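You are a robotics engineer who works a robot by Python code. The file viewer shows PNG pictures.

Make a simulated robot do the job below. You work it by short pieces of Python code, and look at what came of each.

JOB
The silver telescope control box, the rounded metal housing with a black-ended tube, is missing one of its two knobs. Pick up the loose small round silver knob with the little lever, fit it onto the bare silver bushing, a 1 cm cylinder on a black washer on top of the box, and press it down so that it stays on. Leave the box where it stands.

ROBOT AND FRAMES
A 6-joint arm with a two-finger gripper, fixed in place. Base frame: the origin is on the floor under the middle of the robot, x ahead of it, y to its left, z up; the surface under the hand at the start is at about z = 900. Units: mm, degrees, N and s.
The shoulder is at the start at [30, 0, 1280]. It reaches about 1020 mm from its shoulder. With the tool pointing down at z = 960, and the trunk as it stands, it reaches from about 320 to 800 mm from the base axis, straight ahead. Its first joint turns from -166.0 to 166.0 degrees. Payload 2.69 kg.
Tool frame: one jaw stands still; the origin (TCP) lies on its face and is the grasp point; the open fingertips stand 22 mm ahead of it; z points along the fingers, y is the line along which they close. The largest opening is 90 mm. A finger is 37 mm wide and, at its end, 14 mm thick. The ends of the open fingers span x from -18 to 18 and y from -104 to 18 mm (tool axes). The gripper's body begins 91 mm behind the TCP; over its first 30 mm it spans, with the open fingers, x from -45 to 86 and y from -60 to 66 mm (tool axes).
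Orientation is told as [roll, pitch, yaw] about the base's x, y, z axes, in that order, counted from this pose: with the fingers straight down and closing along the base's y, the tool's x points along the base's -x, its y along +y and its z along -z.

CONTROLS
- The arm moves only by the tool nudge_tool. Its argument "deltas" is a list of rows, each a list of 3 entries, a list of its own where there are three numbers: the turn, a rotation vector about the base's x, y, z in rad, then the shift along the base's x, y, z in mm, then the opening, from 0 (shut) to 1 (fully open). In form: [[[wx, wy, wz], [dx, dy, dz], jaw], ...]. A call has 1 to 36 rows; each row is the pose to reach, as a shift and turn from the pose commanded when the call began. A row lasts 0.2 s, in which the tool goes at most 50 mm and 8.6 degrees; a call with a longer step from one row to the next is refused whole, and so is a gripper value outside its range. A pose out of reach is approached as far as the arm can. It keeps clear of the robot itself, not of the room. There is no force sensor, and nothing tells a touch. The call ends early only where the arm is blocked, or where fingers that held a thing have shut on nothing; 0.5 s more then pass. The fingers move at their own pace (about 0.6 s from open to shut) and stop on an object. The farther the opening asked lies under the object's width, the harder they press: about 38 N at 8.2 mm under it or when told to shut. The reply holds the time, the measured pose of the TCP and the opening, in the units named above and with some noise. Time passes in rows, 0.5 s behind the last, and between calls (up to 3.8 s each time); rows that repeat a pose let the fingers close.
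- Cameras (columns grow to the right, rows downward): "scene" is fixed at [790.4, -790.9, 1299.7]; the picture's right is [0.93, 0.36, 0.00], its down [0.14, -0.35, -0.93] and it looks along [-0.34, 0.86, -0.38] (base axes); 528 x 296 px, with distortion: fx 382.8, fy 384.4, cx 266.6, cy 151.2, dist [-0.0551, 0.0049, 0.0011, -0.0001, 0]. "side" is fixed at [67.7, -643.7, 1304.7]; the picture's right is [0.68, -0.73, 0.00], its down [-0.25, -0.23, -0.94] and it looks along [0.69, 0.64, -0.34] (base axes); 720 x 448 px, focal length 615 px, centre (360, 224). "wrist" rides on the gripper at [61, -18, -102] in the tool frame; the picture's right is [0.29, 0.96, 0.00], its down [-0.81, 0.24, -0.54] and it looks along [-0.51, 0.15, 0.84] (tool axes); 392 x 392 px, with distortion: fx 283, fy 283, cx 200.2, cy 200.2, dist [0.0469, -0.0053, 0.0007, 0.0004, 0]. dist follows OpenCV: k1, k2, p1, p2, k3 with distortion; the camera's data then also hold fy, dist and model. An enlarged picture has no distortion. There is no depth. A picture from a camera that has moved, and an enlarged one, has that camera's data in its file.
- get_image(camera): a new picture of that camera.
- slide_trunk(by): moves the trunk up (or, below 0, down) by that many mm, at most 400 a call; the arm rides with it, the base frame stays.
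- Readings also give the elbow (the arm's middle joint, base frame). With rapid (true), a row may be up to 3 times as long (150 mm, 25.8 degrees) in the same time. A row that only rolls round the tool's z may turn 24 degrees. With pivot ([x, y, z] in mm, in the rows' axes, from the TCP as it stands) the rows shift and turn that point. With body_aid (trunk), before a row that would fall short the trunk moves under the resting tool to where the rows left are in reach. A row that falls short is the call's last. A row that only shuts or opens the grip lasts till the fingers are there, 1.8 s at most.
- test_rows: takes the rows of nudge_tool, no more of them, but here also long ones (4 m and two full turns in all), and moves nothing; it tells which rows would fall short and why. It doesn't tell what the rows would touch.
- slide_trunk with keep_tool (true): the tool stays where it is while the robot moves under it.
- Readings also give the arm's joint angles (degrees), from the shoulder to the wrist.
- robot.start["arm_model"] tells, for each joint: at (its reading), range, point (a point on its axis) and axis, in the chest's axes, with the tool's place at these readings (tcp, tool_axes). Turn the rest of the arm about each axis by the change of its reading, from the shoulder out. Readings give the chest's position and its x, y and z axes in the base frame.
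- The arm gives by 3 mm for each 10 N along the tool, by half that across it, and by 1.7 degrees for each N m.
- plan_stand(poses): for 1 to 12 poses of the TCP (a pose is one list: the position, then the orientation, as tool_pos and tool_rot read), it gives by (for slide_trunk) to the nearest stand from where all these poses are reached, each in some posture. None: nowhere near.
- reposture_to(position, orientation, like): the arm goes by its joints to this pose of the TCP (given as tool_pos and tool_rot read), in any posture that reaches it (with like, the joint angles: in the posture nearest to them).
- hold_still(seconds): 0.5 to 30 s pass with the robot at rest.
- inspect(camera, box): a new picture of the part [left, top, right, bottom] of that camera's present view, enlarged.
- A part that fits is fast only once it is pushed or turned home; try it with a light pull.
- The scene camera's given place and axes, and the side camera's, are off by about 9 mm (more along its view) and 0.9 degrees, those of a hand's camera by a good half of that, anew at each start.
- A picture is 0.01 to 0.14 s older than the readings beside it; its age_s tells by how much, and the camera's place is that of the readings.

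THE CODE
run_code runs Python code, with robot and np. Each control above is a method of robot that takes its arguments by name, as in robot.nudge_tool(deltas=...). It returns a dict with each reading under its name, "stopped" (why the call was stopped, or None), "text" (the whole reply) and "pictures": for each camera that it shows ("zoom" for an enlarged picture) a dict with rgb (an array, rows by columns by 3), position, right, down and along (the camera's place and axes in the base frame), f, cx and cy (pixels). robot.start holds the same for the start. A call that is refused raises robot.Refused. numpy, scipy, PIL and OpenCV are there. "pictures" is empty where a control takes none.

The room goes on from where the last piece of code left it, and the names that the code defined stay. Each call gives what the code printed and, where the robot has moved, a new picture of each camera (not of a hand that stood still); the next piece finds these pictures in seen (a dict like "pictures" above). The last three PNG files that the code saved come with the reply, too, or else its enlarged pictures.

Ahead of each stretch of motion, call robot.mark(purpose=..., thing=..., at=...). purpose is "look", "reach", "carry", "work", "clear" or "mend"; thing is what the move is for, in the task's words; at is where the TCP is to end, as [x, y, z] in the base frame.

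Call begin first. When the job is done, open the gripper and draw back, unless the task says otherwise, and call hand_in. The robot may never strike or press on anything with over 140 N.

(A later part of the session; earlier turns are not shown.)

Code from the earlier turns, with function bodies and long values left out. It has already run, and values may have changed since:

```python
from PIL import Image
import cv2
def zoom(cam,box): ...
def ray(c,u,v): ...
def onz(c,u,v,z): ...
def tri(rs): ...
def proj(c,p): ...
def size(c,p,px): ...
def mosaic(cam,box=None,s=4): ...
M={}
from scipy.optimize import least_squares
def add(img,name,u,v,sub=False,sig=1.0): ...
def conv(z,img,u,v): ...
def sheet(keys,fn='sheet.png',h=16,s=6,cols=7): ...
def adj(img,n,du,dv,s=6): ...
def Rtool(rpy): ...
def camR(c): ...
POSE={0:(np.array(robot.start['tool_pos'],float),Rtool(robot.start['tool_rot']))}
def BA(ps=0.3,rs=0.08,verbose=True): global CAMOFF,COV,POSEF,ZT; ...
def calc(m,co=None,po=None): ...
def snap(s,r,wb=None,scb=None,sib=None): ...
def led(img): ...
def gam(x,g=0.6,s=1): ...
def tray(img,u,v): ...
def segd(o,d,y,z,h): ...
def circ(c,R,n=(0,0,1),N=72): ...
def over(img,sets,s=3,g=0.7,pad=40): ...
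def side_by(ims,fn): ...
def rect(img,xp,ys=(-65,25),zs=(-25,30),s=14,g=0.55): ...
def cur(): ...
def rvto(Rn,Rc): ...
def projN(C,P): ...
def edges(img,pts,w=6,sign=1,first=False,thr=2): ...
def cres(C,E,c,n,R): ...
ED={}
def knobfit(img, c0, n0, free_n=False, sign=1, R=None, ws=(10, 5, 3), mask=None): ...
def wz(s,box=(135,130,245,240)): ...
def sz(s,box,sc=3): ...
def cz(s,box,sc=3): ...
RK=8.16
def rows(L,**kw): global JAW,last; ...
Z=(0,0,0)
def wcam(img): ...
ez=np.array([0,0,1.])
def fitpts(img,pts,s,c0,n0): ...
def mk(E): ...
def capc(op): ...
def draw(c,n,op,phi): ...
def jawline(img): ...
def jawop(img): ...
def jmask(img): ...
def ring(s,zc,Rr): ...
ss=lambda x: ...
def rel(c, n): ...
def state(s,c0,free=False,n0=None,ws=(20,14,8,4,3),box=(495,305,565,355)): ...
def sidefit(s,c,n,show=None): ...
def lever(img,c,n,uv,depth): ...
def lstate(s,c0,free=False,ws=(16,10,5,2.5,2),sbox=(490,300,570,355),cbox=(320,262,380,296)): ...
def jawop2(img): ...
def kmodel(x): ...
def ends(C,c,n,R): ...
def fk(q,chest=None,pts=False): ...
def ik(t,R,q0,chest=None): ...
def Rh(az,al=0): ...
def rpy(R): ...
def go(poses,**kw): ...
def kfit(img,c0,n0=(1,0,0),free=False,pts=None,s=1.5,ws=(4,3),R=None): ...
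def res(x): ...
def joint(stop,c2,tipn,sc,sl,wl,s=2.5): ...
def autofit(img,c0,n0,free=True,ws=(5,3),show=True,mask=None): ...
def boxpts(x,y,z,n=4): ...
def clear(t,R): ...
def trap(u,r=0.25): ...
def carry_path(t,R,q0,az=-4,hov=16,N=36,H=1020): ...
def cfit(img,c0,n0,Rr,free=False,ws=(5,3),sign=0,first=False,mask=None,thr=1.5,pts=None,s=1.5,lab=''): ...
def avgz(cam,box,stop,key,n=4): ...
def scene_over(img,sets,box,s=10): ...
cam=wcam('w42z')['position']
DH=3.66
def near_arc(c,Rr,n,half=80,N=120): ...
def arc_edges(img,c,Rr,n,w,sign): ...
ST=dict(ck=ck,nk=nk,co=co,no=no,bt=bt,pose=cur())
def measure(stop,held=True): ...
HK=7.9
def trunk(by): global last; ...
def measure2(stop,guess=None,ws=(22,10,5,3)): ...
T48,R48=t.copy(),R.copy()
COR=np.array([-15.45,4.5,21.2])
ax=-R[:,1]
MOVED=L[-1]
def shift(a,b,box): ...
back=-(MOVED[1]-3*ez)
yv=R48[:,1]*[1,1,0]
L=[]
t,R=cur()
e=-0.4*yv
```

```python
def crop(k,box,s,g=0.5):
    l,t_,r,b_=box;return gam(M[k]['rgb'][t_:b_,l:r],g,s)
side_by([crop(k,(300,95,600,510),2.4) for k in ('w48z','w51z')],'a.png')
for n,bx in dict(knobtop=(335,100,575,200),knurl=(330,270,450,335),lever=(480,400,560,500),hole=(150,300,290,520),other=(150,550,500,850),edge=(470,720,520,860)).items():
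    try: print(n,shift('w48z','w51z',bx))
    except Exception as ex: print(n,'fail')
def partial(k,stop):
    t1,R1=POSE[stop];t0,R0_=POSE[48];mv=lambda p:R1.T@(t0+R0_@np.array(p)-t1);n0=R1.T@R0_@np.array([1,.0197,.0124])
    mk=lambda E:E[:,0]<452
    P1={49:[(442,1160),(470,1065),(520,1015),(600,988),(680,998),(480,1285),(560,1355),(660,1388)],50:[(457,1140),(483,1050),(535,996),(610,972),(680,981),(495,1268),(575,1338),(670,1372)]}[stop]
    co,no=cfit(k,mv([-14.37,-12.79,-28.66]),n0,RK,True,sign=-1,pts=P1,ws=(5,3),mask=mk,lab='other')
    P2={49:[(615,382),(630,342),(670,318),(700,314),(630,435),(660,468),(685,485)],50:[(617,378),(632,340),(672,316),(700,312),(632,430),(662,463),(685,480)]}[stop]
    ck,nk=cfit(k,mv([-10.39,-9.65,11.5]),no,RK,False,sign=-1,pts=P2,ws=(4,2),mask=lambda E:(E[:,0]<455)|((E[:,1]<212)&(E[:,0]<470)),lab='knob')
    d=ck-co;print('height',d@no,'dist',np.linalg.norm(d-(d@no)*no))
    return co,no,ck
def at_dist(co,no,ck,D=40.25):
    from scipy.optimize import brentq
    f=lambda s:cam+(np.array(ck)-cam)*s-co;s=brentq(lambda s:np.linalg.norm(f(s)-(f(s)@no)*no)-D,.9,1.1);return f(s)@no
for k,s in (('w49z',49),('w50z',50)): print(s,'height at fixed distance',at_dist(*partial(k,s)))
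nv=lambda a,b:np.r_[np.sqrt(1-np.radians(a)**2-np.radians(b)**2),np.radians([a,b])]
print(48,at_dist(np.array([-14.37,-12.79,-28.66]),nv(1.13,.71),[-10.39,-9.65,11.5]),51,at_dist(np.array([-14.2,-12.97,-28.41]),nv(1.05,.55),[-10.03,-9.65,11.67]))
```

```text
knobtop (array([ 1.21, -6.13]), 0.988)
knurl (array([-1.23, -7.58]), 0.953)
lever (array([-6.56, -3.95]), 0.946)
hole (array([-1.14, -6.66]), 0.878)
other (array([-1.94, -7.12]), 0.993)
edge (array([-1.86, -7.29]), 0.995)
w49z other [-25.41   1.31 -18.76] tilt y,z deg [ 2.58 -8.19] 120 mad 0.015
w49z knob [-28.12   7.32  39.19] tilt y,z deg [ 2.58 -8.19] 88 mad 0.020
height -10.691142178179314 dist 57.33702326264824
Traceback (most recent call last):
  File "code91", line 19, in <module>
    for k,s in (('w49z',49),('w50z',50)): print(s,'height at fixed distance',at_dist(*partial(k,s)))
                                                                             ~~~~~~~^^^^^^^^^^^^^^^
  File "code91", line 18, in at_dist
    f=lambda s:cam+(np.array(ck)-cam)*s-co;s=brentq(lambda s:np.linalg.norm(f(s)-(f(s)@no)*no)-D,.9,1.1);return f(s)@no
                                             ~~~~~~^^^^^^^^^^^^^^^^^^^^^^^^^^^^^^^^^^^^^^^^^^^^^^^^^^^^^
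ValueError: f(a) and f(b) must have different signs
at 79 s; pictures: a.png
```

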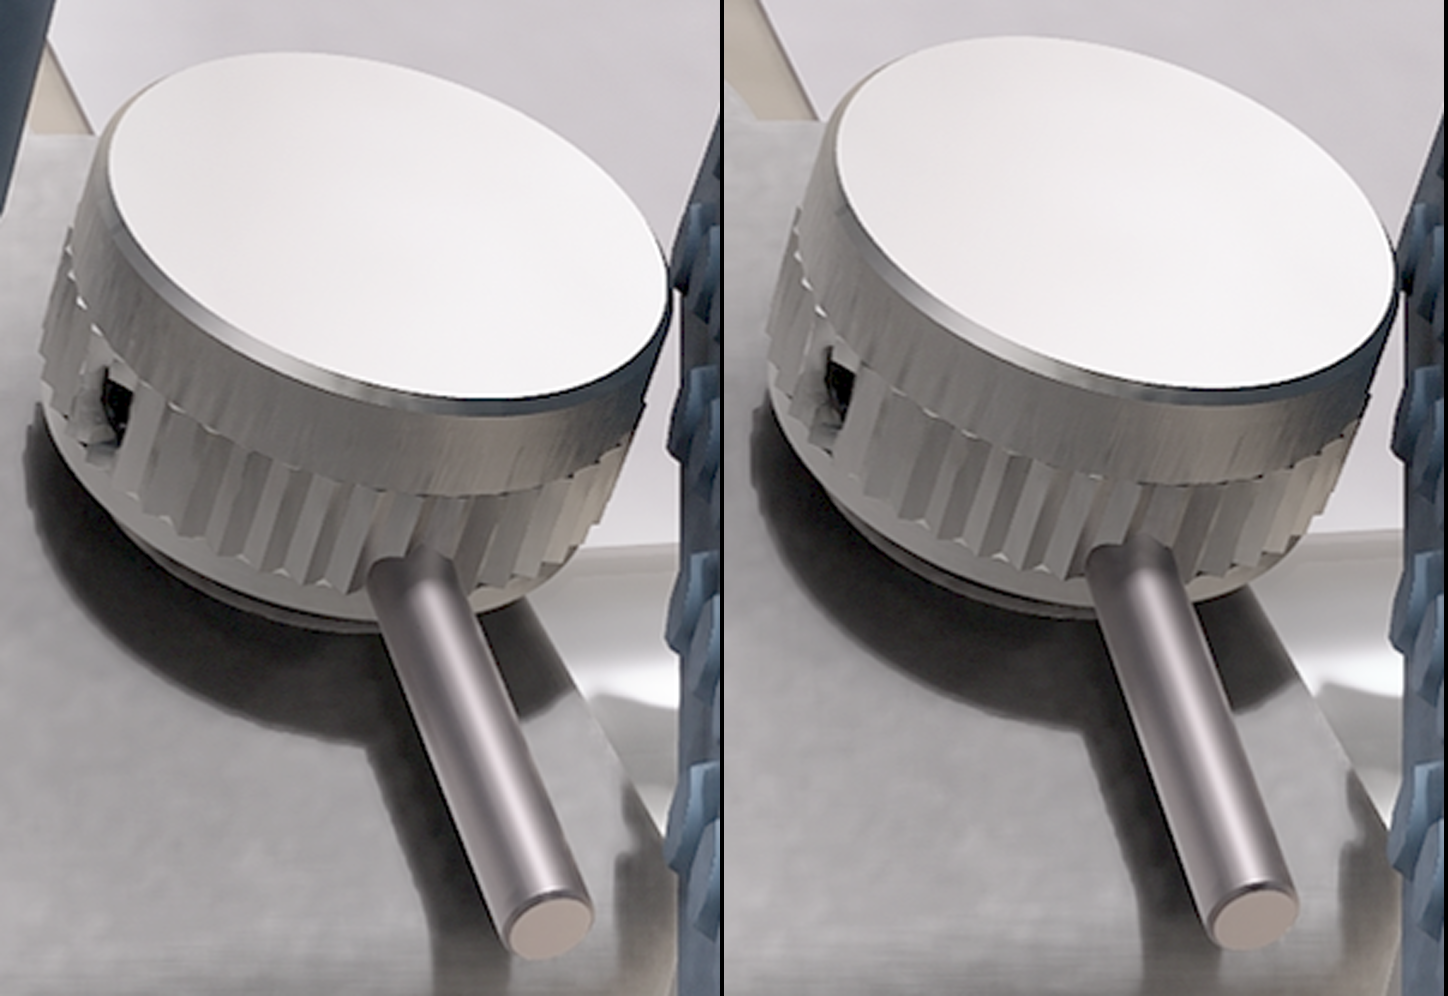

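```python
def partial(k,stop,P1,P2):
    t1,R1=POSE[stop];t0,R0_=POSE[48];mv=lambda p:R1.T@(t0+R0_@np.array(p)-t1);n0=R1.T@R0_@np.array([1,.0197,.0124])
    co,no=cfit(k,mv([-14.37,-12.79,-28.66]),n0,RK,False,sign=-1,pts=P1,ws=(4,2),mask=lambda E:(E[:,0]<452)&((E[:,1]>740)|(E[:,0]>370)),lab='other',thr=4);Eo=ED[k]
    print('n0',np.degrees(n0[1:]));C=wcam(k)
    a=np.array([0,0,1.]);a-=(a@no)*no;a/=np.linalg.norm(a);b=np.cross(a,no)
    kk=lambda x:co+x[0]*no+40.25*(np.cos(x[1])*a+np.sin(x[1])*b)
    x=least_squares(lambda x:cres(C,np.array(P2)/1.5,kk(x),no,RK),[4.6,.08]).x
    for w in (4,2):
        E=edges(k,projN(C,circ(kk(x),RK,no,N=240)),w,-1,thr=4);E=E[E[:,0]<455]
        so=least_squares(lambda x:cres(C,E,kk(x),no,RK),x,loss='cauchy',f_scale=.05);x=so.x
    print(stop,'height',x[0],'knob',kk(x),len(E),np.median(np.abs(so.fun)))
partial('w49z',49,[(442,1160),(470,1065),(520,1015),(600,988),(680,998),(480,1285),(560,1355),(660,1388)],[(615,382),(630,342),(670,318),(700,314),(630,435),(660,468),(685,485)])
partial('w50z',50,[(457,1140),(483,1050),(535,996),(610,972),(680,981),(495,1268),(575,1338),(670,1372)],[(617,378),(632,340),(672,316),(700,312),(632,430),(662,463),(685,480)])
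nv=lambda a,b:np.r_[np.sqrt(1-np.radians(a)**2-np.radians(b)**2),np.radians([a,b])]
print(48,at_dist(np.array([-14.37,-12.79,-28.66]),nv(1.13,.71),[-10.39,-9.65,11.5]),51,at_dist(np.array([-14.2,-12.97,-28.41]),nv(1.05,.55),[-10.03,-9.65,11.67]))
side_by([crop(k,(320,190,480,450),4.5,0.9) for k in ('w49z','w50z')],'a.png')
for n,bx in dict(knob=(200,176,255,198),lever=(148,165,190,180),boxedge=(255,195,310,230),boxedgeL=(130,190,185,225),hole=(255,115,290,165),rear=(300,90,370,140)).items(): print(n,shift('sc49z','sc50z',bx))
side_by([crop(k,(140,140,290,225),5,0.9) for k in ('sc49z','sc50z')],'b.png')
```

```text
w49z other [-23.36   1.   -20.46] tilt y,z deg [ 1.32 -6.35] 84 mad 0.005
n0 [ 1.32 -6.35]
49 height 4.237177100377712 knob [-14.78   4.32  18.95] 66 0.06331809295803303
w50z other [-22.55   1.31 -20.27] tilt y,z deg [ 1.41 -5.62] 80 mad 0.005
n0 [ 1.41 -5.62]
50 height 3.7137353716661594 knob [-14.98   4.32  19.33] 66 0.038216483756296604
48 4.521414270637427 51 4.562363485302739
knob (array([0.55, 1.53]), 0.975)
lever (array([0.09, 0.95]), 0.982)
boxedge (array([0.22, 1.51]), 0.998)
boxedgeL (array([0.09, 1.38]), 0.992)
hole (array([0.34, 0.19]), 0.998)
rear (array([ 0.19, -0.99]), 0.992)
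at 79 s; pictures: a.png, b.png
```

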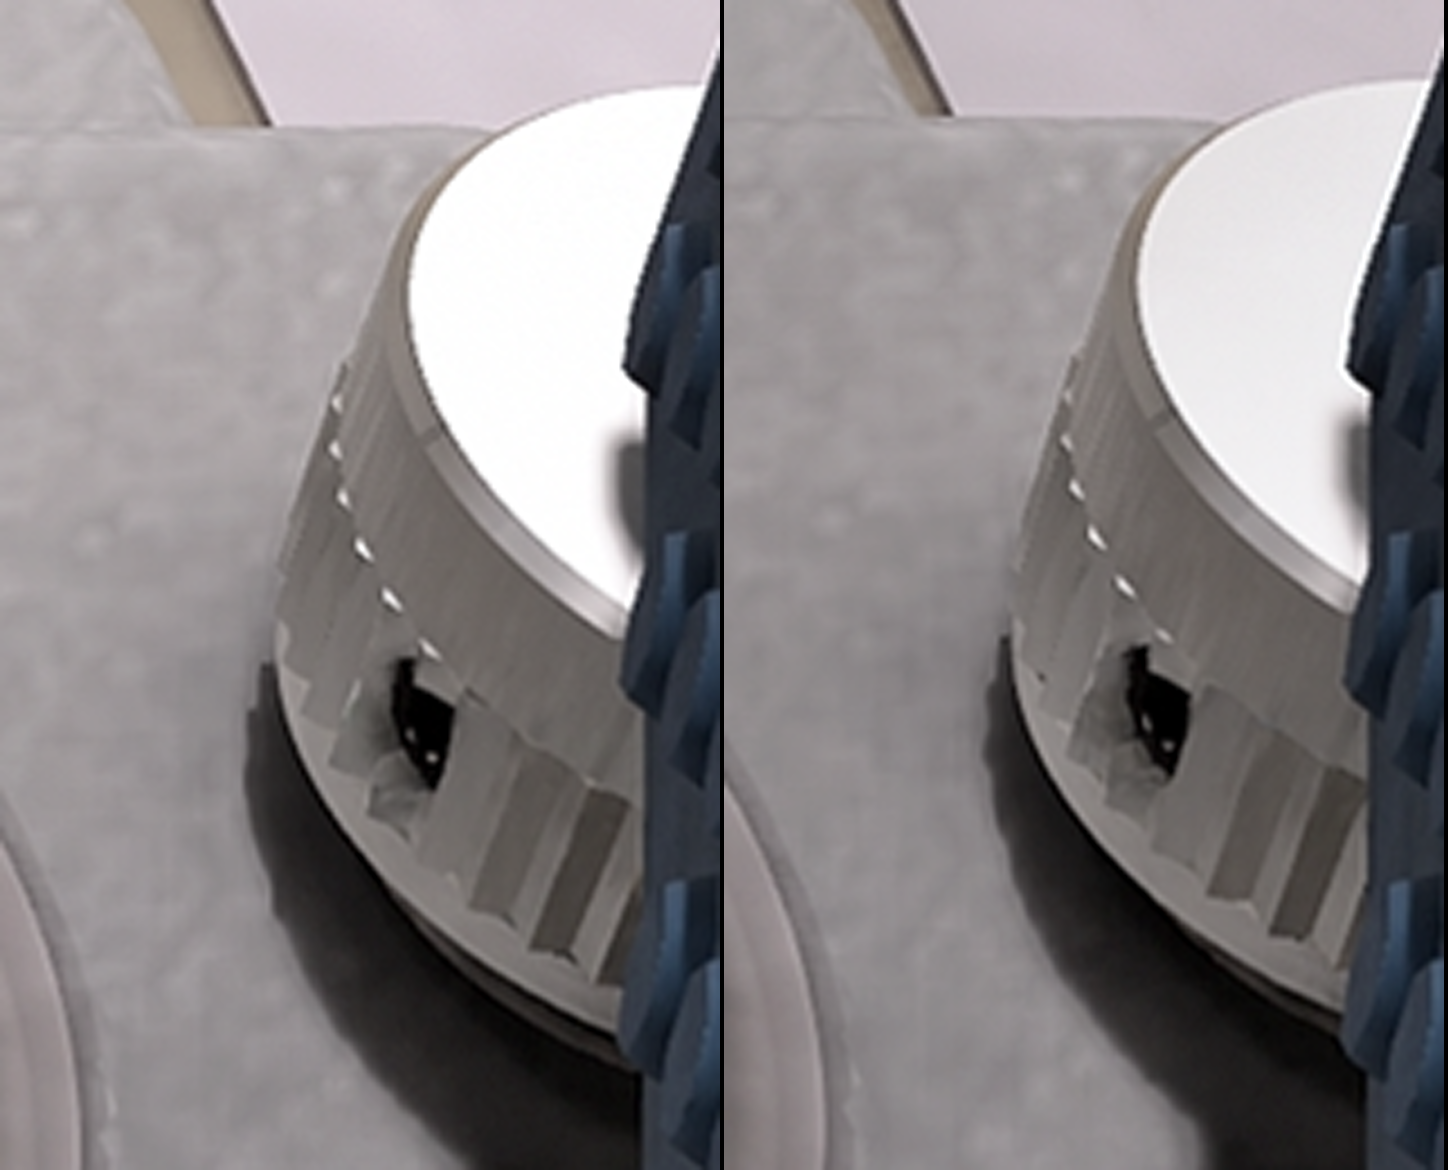

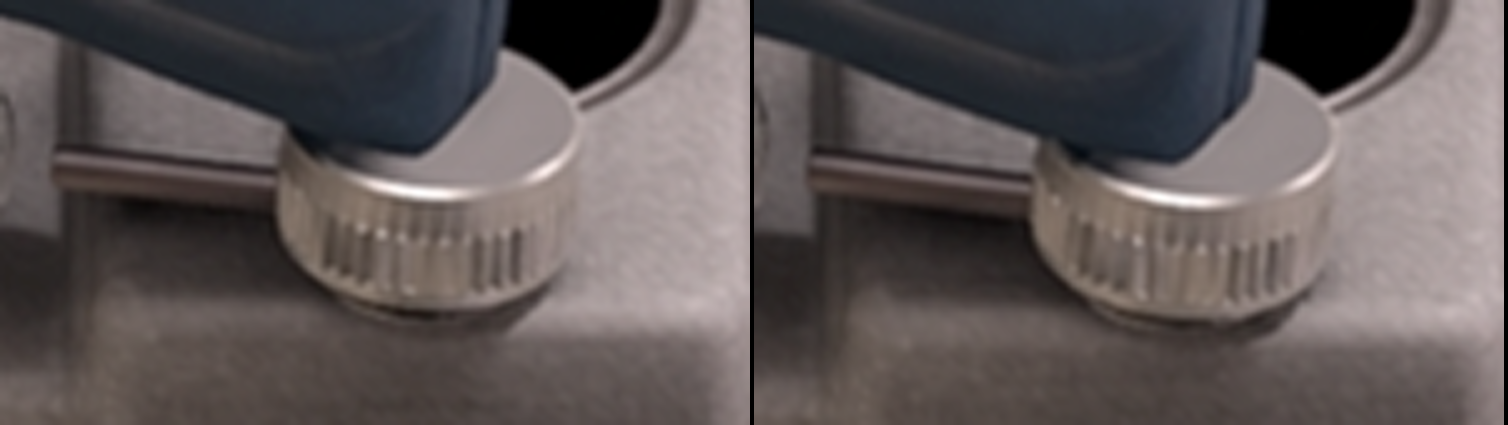

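```python
t,R=cur()
robot.mark(purpose="work",thing="small round silver knob, lift it clear and press it home again",at=[float(a) for a in t+14*ez])
rows([(Z,Z,11.7),(Z,0.3*ez,8.4),(Z,1.2*ez,8.4),(Z,2.6*ez,8.4)])
measure(53)
```

```text
t: 80.9
tool_pos: [569.1, -257.5, 976.1]
tool_rot: [114.3, 89.0, -69.8]
opening: 15.4
joint angles: [38.5, 74.1, 0.0, 114.5, 145.0, 97.7, -6.0]
elbow: [346.2, -250.2, 1350.1]
joints allow a turn about the tool's z of: [170.0, -160.0]
trunk travel left (down, up): [-345.0, 195.0]
chest position: [2.8, -2.6, 1278.6]
chest axes: [[1.0, -0.0001, -0.0029], [0.0001, 1.0, 0.0019], [0.0029, -0.0019, 1.0]]
w53z knob [-10.14  -8.52  11.17] tilt y,z deg [-0.26 -0.12] 206 mad 0.007
w53z other0 [-18.47 -12.12 -28.83] tilt y,z deg [1.26 0.45] 219 mad 0.008
w53z other [-18.5  -12.11 -28.81] tilt y,z deg [1.28 0.4 ] 203 mad 0.006
bush [-15.21  -8.27  10.95] 104 dist err -0.09 | gap -2.84 lateral y,z [-0.14  0.25] tilt y,z [-1.53 -0.52]
at 81 s; pictures: scene, wrist, side, w.png
```

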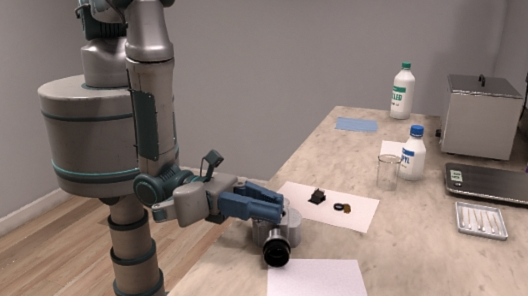

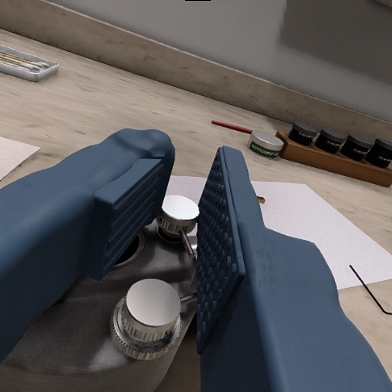

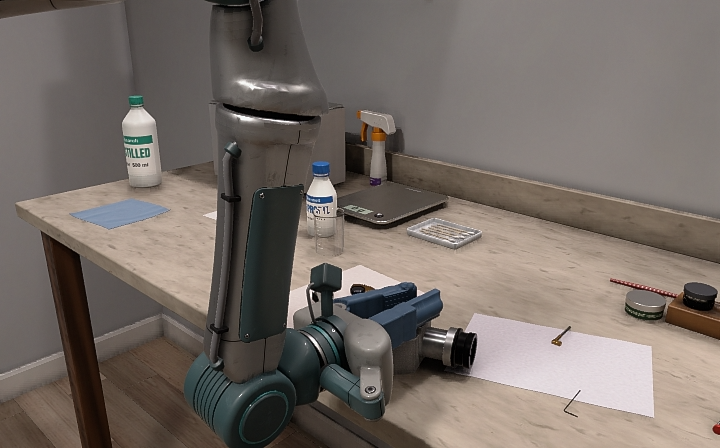

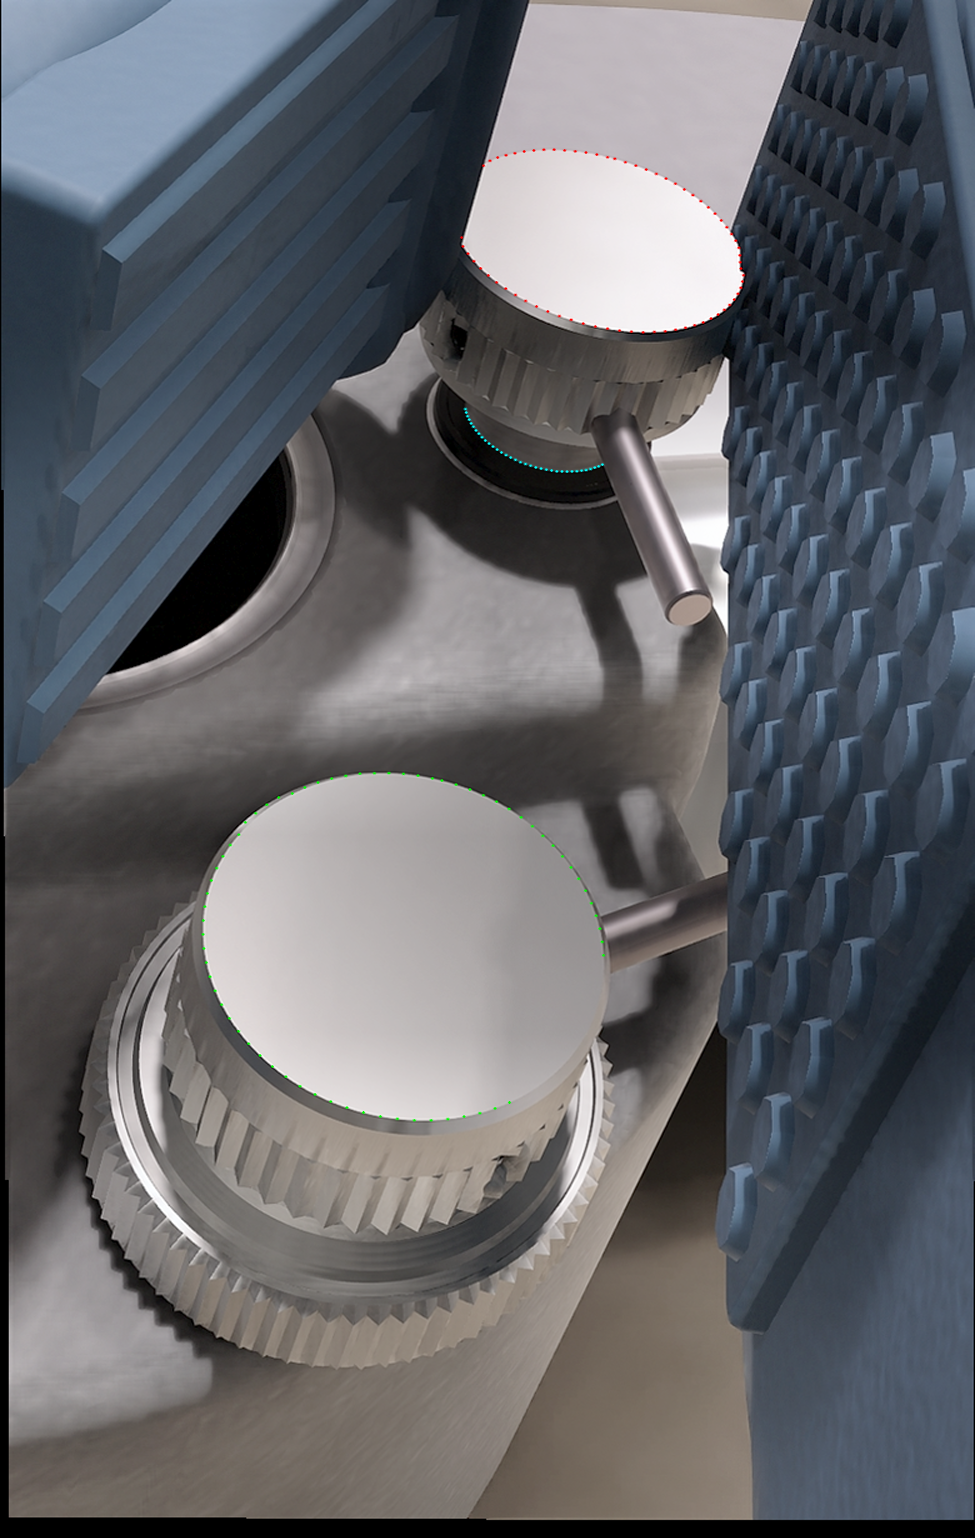

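```python
t,R=cur();mo=ST['ck']-HK*ST['nk'];rv=np.degrees(R@np.cross(ST['nk'],ST['no']));print(rv)
rows([(rv*s,h*ez,8.4) for s,h in ((0,1.2),(0,3.5),(.2,7),(.5,10.5),(.8,12.8),(1,13),(1,11),(1,8),(1,6.2))],pivot=[float(a) for a in R@mo])
measure(54)
```

```text
[1.57 0.41 0.  ]
t: 83.1
tool_pos: [571.3, -256.5, 982.3]
tool_rot: [-93.4, 89.3, 82.7]
opening: 15.4
joint angles: [38.5, 73.0, 0.0, 115.3, 145.1, 97.0, -4.2]
elbow: [342.8, -248.9, 1360.5]
joints allow a turn about the tool's z of: [170.0, -160.0]
trunk travel left (down, up): [-345.0, 195.0]
chest position: [2.8, -2.5, 1278.6]
chest axes: [[1.0, 0.0, -0.0029], [0.0, 1.0, 0.0018], [0.0029, -0.0018, 1.0]]
w54z knob [-10.14  -8.52  11.17] tilt y,z deg [-0.24 -0.12] 206 mad 0.006
w54z other0 [-24.95 -11.85 -29.19] tilt y,z deg [-0.33  0.03] 240 mad 0.009
w54z other [-25.   -11.85 -29.16] tilt y,z deg [-0.53 -0.02] 238 mad 0.006
bush [-21.29  -8.13  10.6 ] 125 dist err -0.06 | gap 3.25 lateral y,z [-0.32  0.59] tilt y,z [ 0.29 -0.1 ]
at 83 s; pictures: scene, wrist, side, w.png
```

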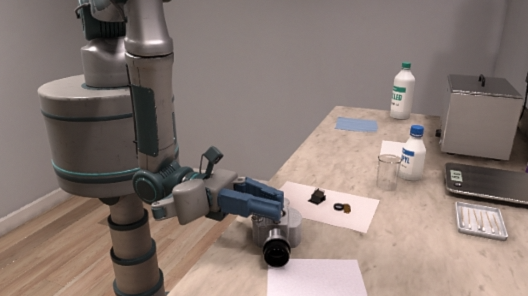

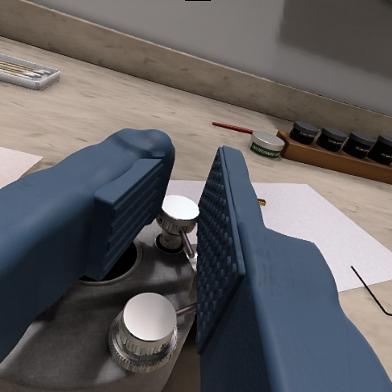

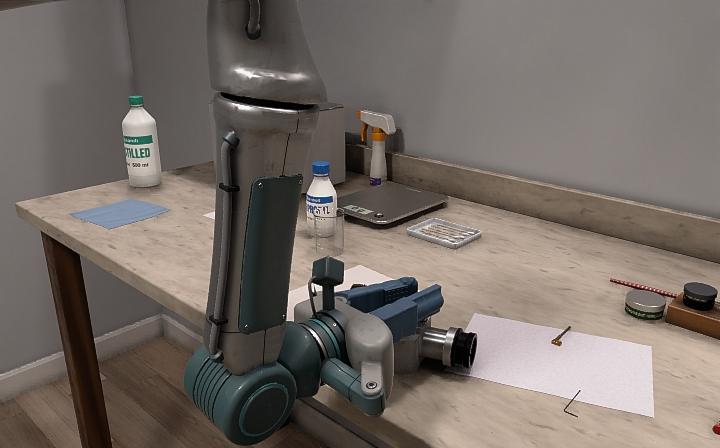

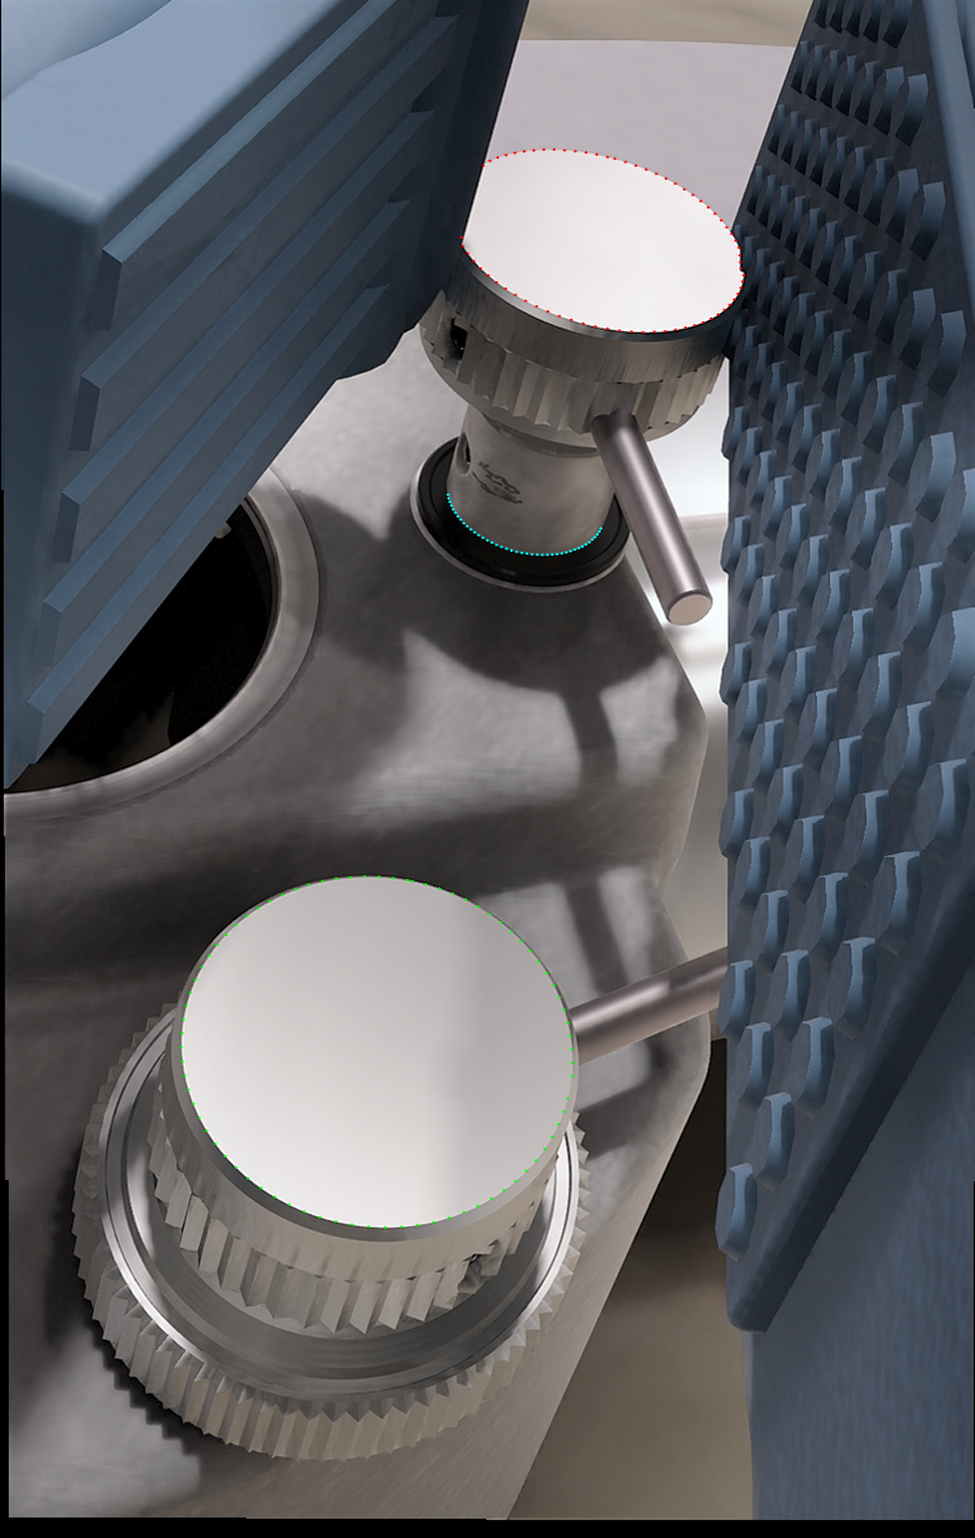

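```python
t,R=cur();AIM=np.array([0,0,0.2])
robot.mark(purpose="work",thing="small round silver knob onto the bare silver bushing, press it home",at=[float(a) for a in t-10.5*ez])
e=-R@(ST['lat']-AIM);rows([(Z,e*a-h*ez,8.4) for a,h in ((.6,.6),(1,1.4),(1,2.1))])
measure(55)
if np.linalg.norm(ST['lat']-AIM)<0.42:
    t,R=cur();e=-0.5*R@(ST['lat']-AIM);H=ST['gap']+1.3;rows([(Z,e-H*s*ez,8.4) for s in (.35,.7,1)]);measure(56)
```

```text
t: 83.9
tool_pos: [571.5, -256.9, 981.3]
tool_rot: [-92.1, 89.3, 84.1]
opening: 15.4
joint angles: [38.6, 73.3, 0.0, 115.1, 144.9, 97.1, -4.2]
elbow: [341.9, -247.6, 1356.7]
joints allow a turn about the tool's z of: [170.0, -160.0]
trunk travel left (down, up): [-345.0, 195.0]
chest position: [2.8, -2.6, 1278.6]
chest axes: [[1.0, 0.0, -0.0029], [0.0, 1.0, 0.0018], [0.0029, -0.0018, 1.0]]
w55z knob [-10.15  -8.52  11.17] tilt y,z deg [-0.23 -0.12] 206 mad 0.001
w55z other0 [-23.1  -12.59 -28.79] tilt y,z deg [-0.53 -0.04] 240 mad 0.006
w55z other [-23.07 -12.59 -28.81] tilt y,z deg [-0.52  0.01] 240 mad 0.006
bush [-19.38  -8.87  10.96] 125 dist err -0.05 | gap 1.33 lateral y,z [0.4  0.22] tilt y,z [ 0.29 -0.13]
t: 84.8
tool_pos: [571.6, -257.8, 978.0]
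tool_rot: [-105.4, 89.4, 70.8]
opening: 15.4
joint angles: [38.6, 73.7, 0.0, 114.8, 144.8, 97.3, -4.2]
elbow: [343.2, -251.7, 1355.6]
joints allow a turn about the tool's z of: [170.0, -160.0]
trunk travel left (down, up): [-345.0, 195.0]
chest position: [2.3, -2.4, 1278.7]
chest axes: [[1.0, 0.0, -0.0025], [0.0, 1.0, 0.0017], [0.0025, -0.0017, 1.0]]
w56z knob [-10.15  -8.51  11.18] tilt y,z deg [-0.23 -0.13] 206 mad 0.003
w56z other0 [-21.11 -12.77 -28.28] tilt y,z deg [-0.4   0.14] 237 mad 0.007
w56z other [-21.12 -12.77 -28.28] tilt y,z deg [-0.51  0.16] 225 mad 0.005
bush [-17.53  -9.06  11.35] 125 dist err -0.21 | gap -0.53 lateral y,z [ 0.57 -0.15] tilt y,z [ 0.28 -0.28]
at 85 s; pictures: scene, wrist, side, w.png
```

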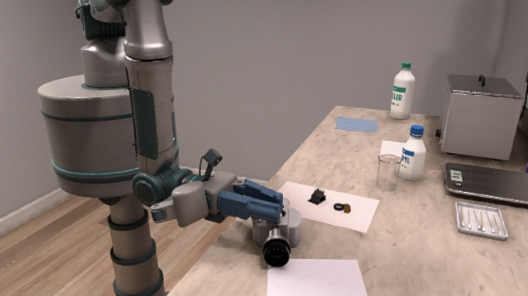

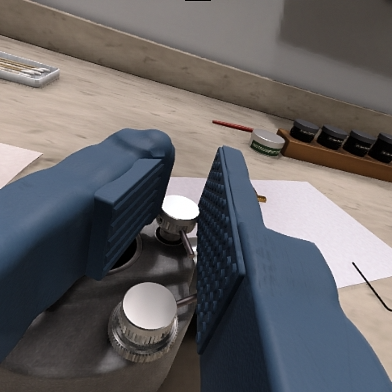

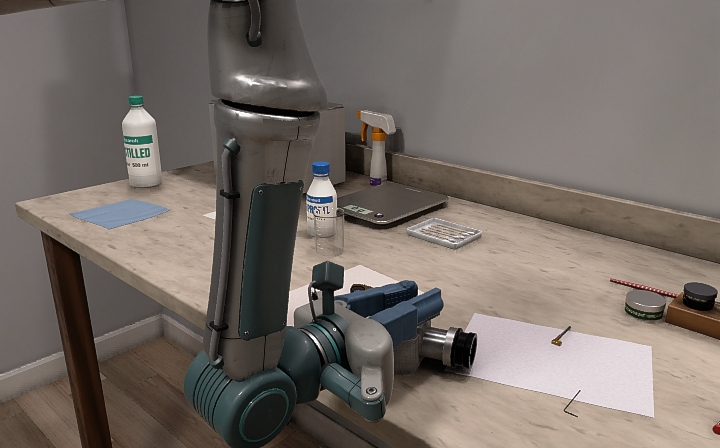

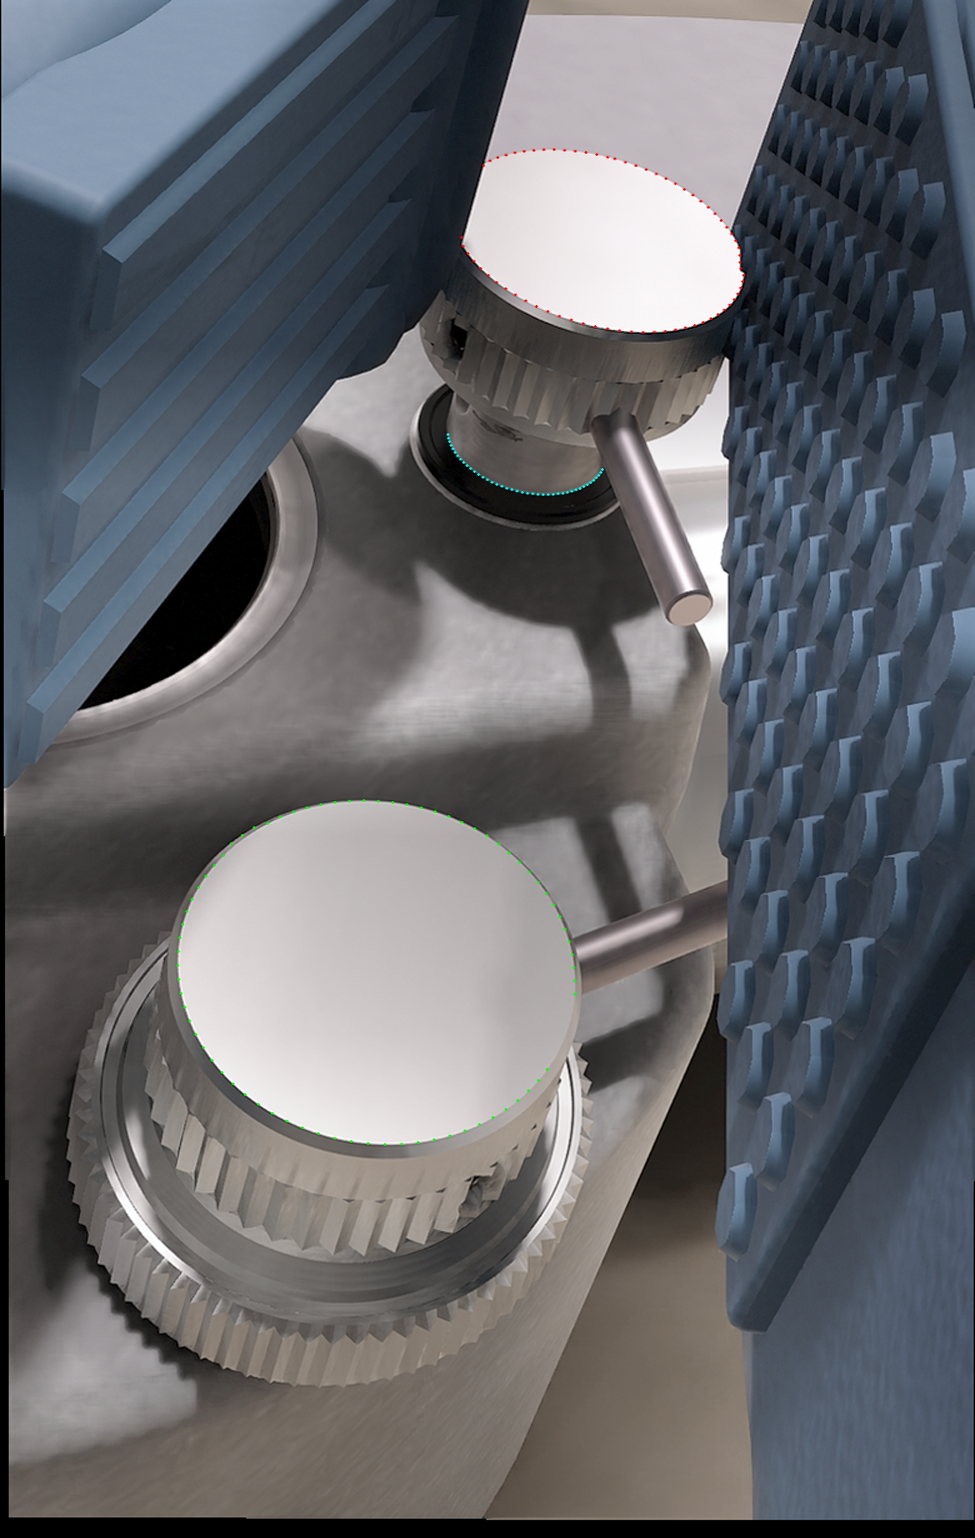

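```python
t,R=cur();e=R@np.array([0,-0.5,0.1])
rows([(Z,e*.5+0.8*ez,8.4),(Z,e+0.8*ez,8.4),(Z,e,8.4),(Z,e-0.5*ez,8.4)])
measure(57)
```

```text
t: 85.9
tool_pos: [570.9, -256.7, 977.0]
tool_rot: [-92.4, 89.3, 83.8]
opening: 15.4
joint angles: [38.6, 73.7, 0.0, 114.8, 144.9, 97.2, -4.3]
elbow: [342.6, -252.6, 1353.9]
joints allow a turn about the tool's z of: [170.0, -160.0]
trunk travel left (down, up): [-345.0, 195.0]
chest position: [2.8, -2.6, 1278.6]
chest axes: [[1.0, 0.0, -0.0029], [0.0, 1.0, 0.0019], [0.0029, -0.0019, 1.0]]
w57z knob [-10.15  -8.51  11.18] tilt y,z deg [-0.22 -0.13] 206 mad 0.001
w57z other0 [-20.06 -12.32 -28.59] tilt y,z deg [-0.63  0.03] 238 mad 0.008
w57z other [-20.08 -12.32 -28.58] tilt y,z deg [-0.45 -0.03] 226 mad 0.006
bush [-16.37  -8.59  11.13] 112 dist err -0.12 | gap -1.68 lateral y,z [0.09 0.07] tilt y,z [ 0.24 -0.1 ]
at 86 s; pictures: scene, wrist, side, w.png
```

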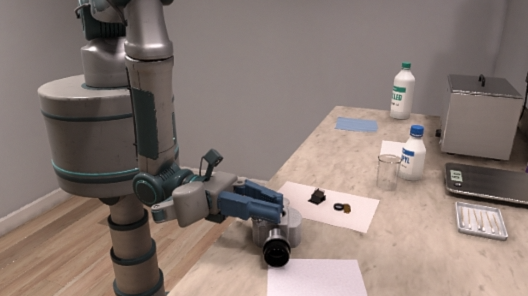

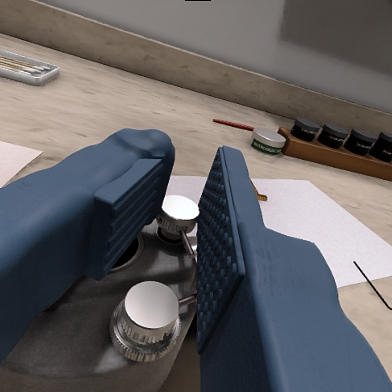

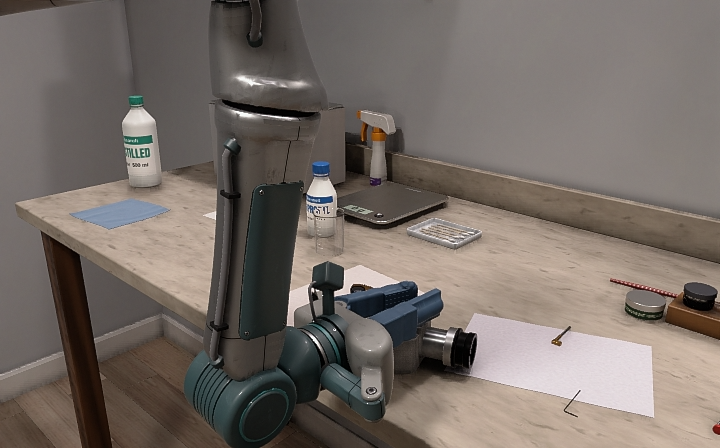

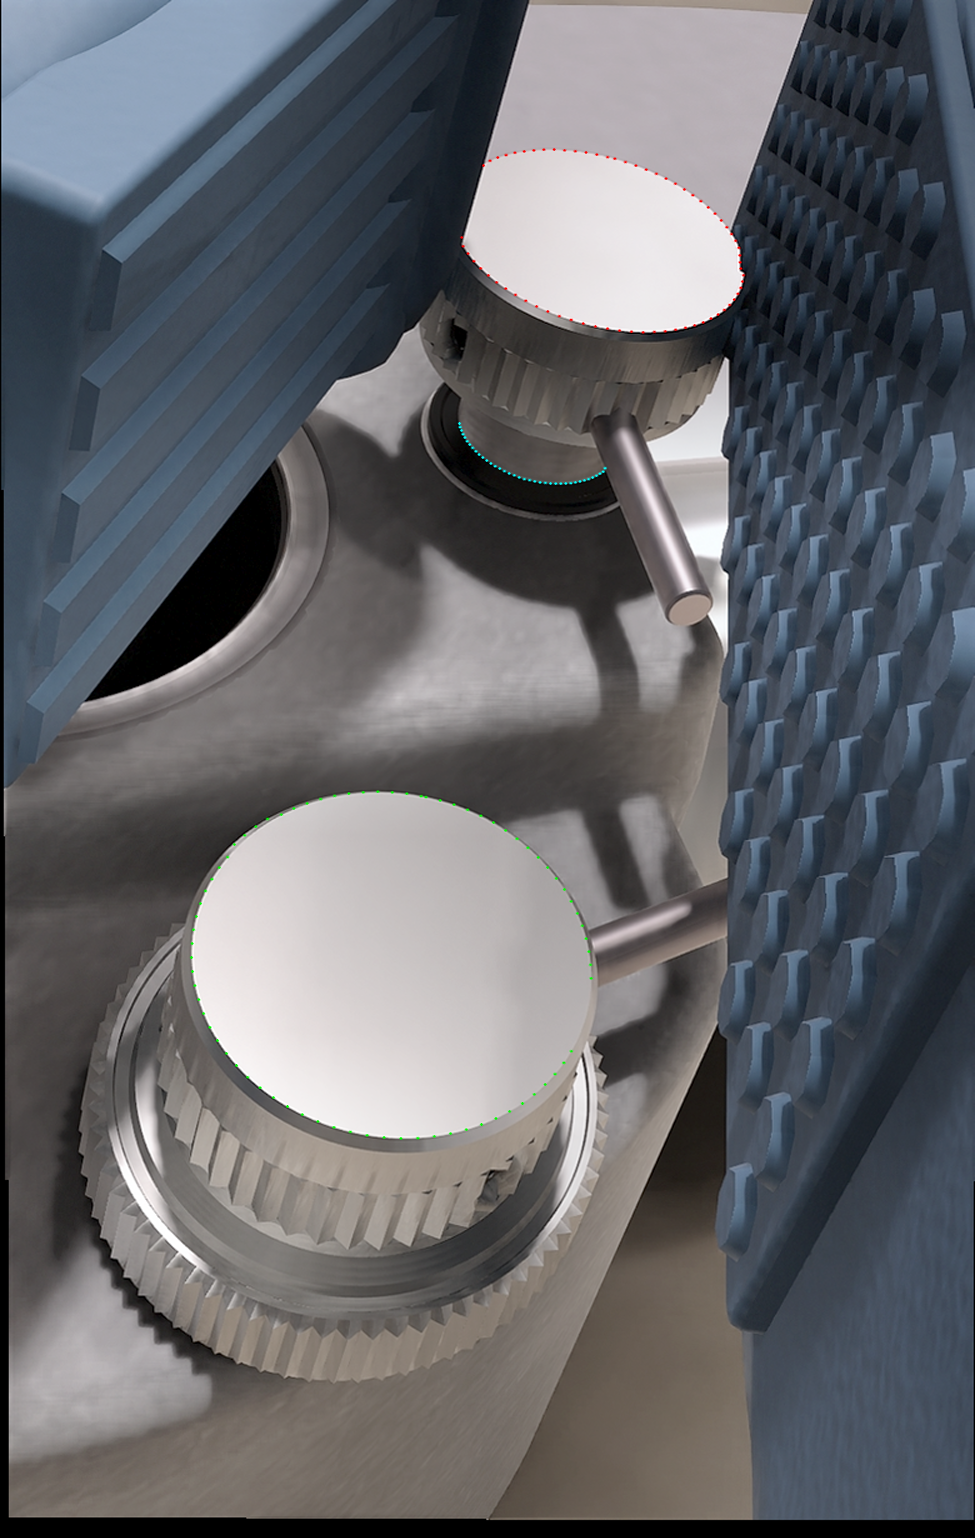

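```python
t,R=cur();BOw=R@(ST['bt']-ST['co'])
def measure3(stop):
    POSE[stop]=cur();m=mosaic('wrist',[100,175,230,380],6);m['stop']=stop;k='w%dz'%stop;M[k]=m
    t0,R0_=ST['pose'];t1,R1=cur();mv=lambda p:R1.T@(t0+R0_@p-t1)
    co,no=cfit(k,mv(ST['co']),R1.T@R0_@ST['no'],RK,False,sign=-1,ws=(35,15),lab='other0',thr=8)
    co,no=cfit(k,co,no,RK,True,sign=-1,ws=(6,3),lab='other',thr=8);Eo=ED[k]
    ck,nk=cfit(k,ST['ck'],ST['nk'],RK,True,sign=-1,ws=(14,6,3),lab='knob');Ek=ED[k]
    bt=co+R1.T@BOw;bt=bt+no*((co+DH*no-bt)@no);d=ck-HK*nk-bt;gap=d@no;lat=d-gap*no
    print('gap %.2f'%gap,'lateral y,z',lat[1:],'tilt y,z',np.degrees(nk-no)[1:],'height %.2f'%at_dist(co,no,ck))
    ST.update(ck=ck,nk=nk,co=co,no=no,bt=bt,pose=cur(),gap=gap,lat=lat)
    Image.fromarray(gam(m['rgb'][:900],.7,1.25)).save('w.png')
cz(57,(240,190,305,250),3)
rows([(Z,-h*ez,8.4) for h in (0.8,2.2,3.7,5.0,6.2,7.4,8.5,9.3,9.3)])
measure3(58);cz(58,(240,190,305,250),3)
def boxshift(a,b):
    for n,bx in dict(right=(300,170,375,240),rear=(300,90,370,140),tube=(150,270,300,340)).items(): print(n,shift(a,b,bx))
boxshift('sc57z','sc58z')
```

```text
t: 87.8
tool_pos: [571.5, -257.6, 972.2]
tool_rot: [-120.7, 89.1, 55.4]
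opening: 15.4
joint angles: [38.6, 74.9, 0.0, 113.6, 144.8, 97.5, -4.2]
elbow: [344.6, -252.0, 1347.3]
joints allow a turn about the tool's z of: [170.0, -160.0]
trunk travel left (down, up): [-345.0, 195.0]
chest position: [1.9, -1.2, 1278.5]
chest axes: [[1.0, 0.0, -0.0018], [0.0, 1.0, 0.0015], [0.0018, -0.0015, 1.0]]
w58z other0 [-14.03 -12.54 -28.64] tilt y,z deg [-0.53  0.4 ] 240 mad 0.033
w58z other [-13.72 -12.57 -28.88] tilt y,z deg [0.23 0.83] 240 mad 0.006
w58z knob [-10.16  -8.51  11.19] tilt y,z deg [-0.2  -0.14] 206 mad 0.001
gap -7.40 lateral y,z [0.45 0.46] tilt y,z [-0.43 -0.97] height 4.14
right (array([-0.95,  1.38]), 0.993)
rear (array([-0.1 , -0.51]), 0.993)
tube (array([-2.6,  3.1]), 0.997)
at 88 s; pictures: scene, wrist, side, w.png, c.png
```

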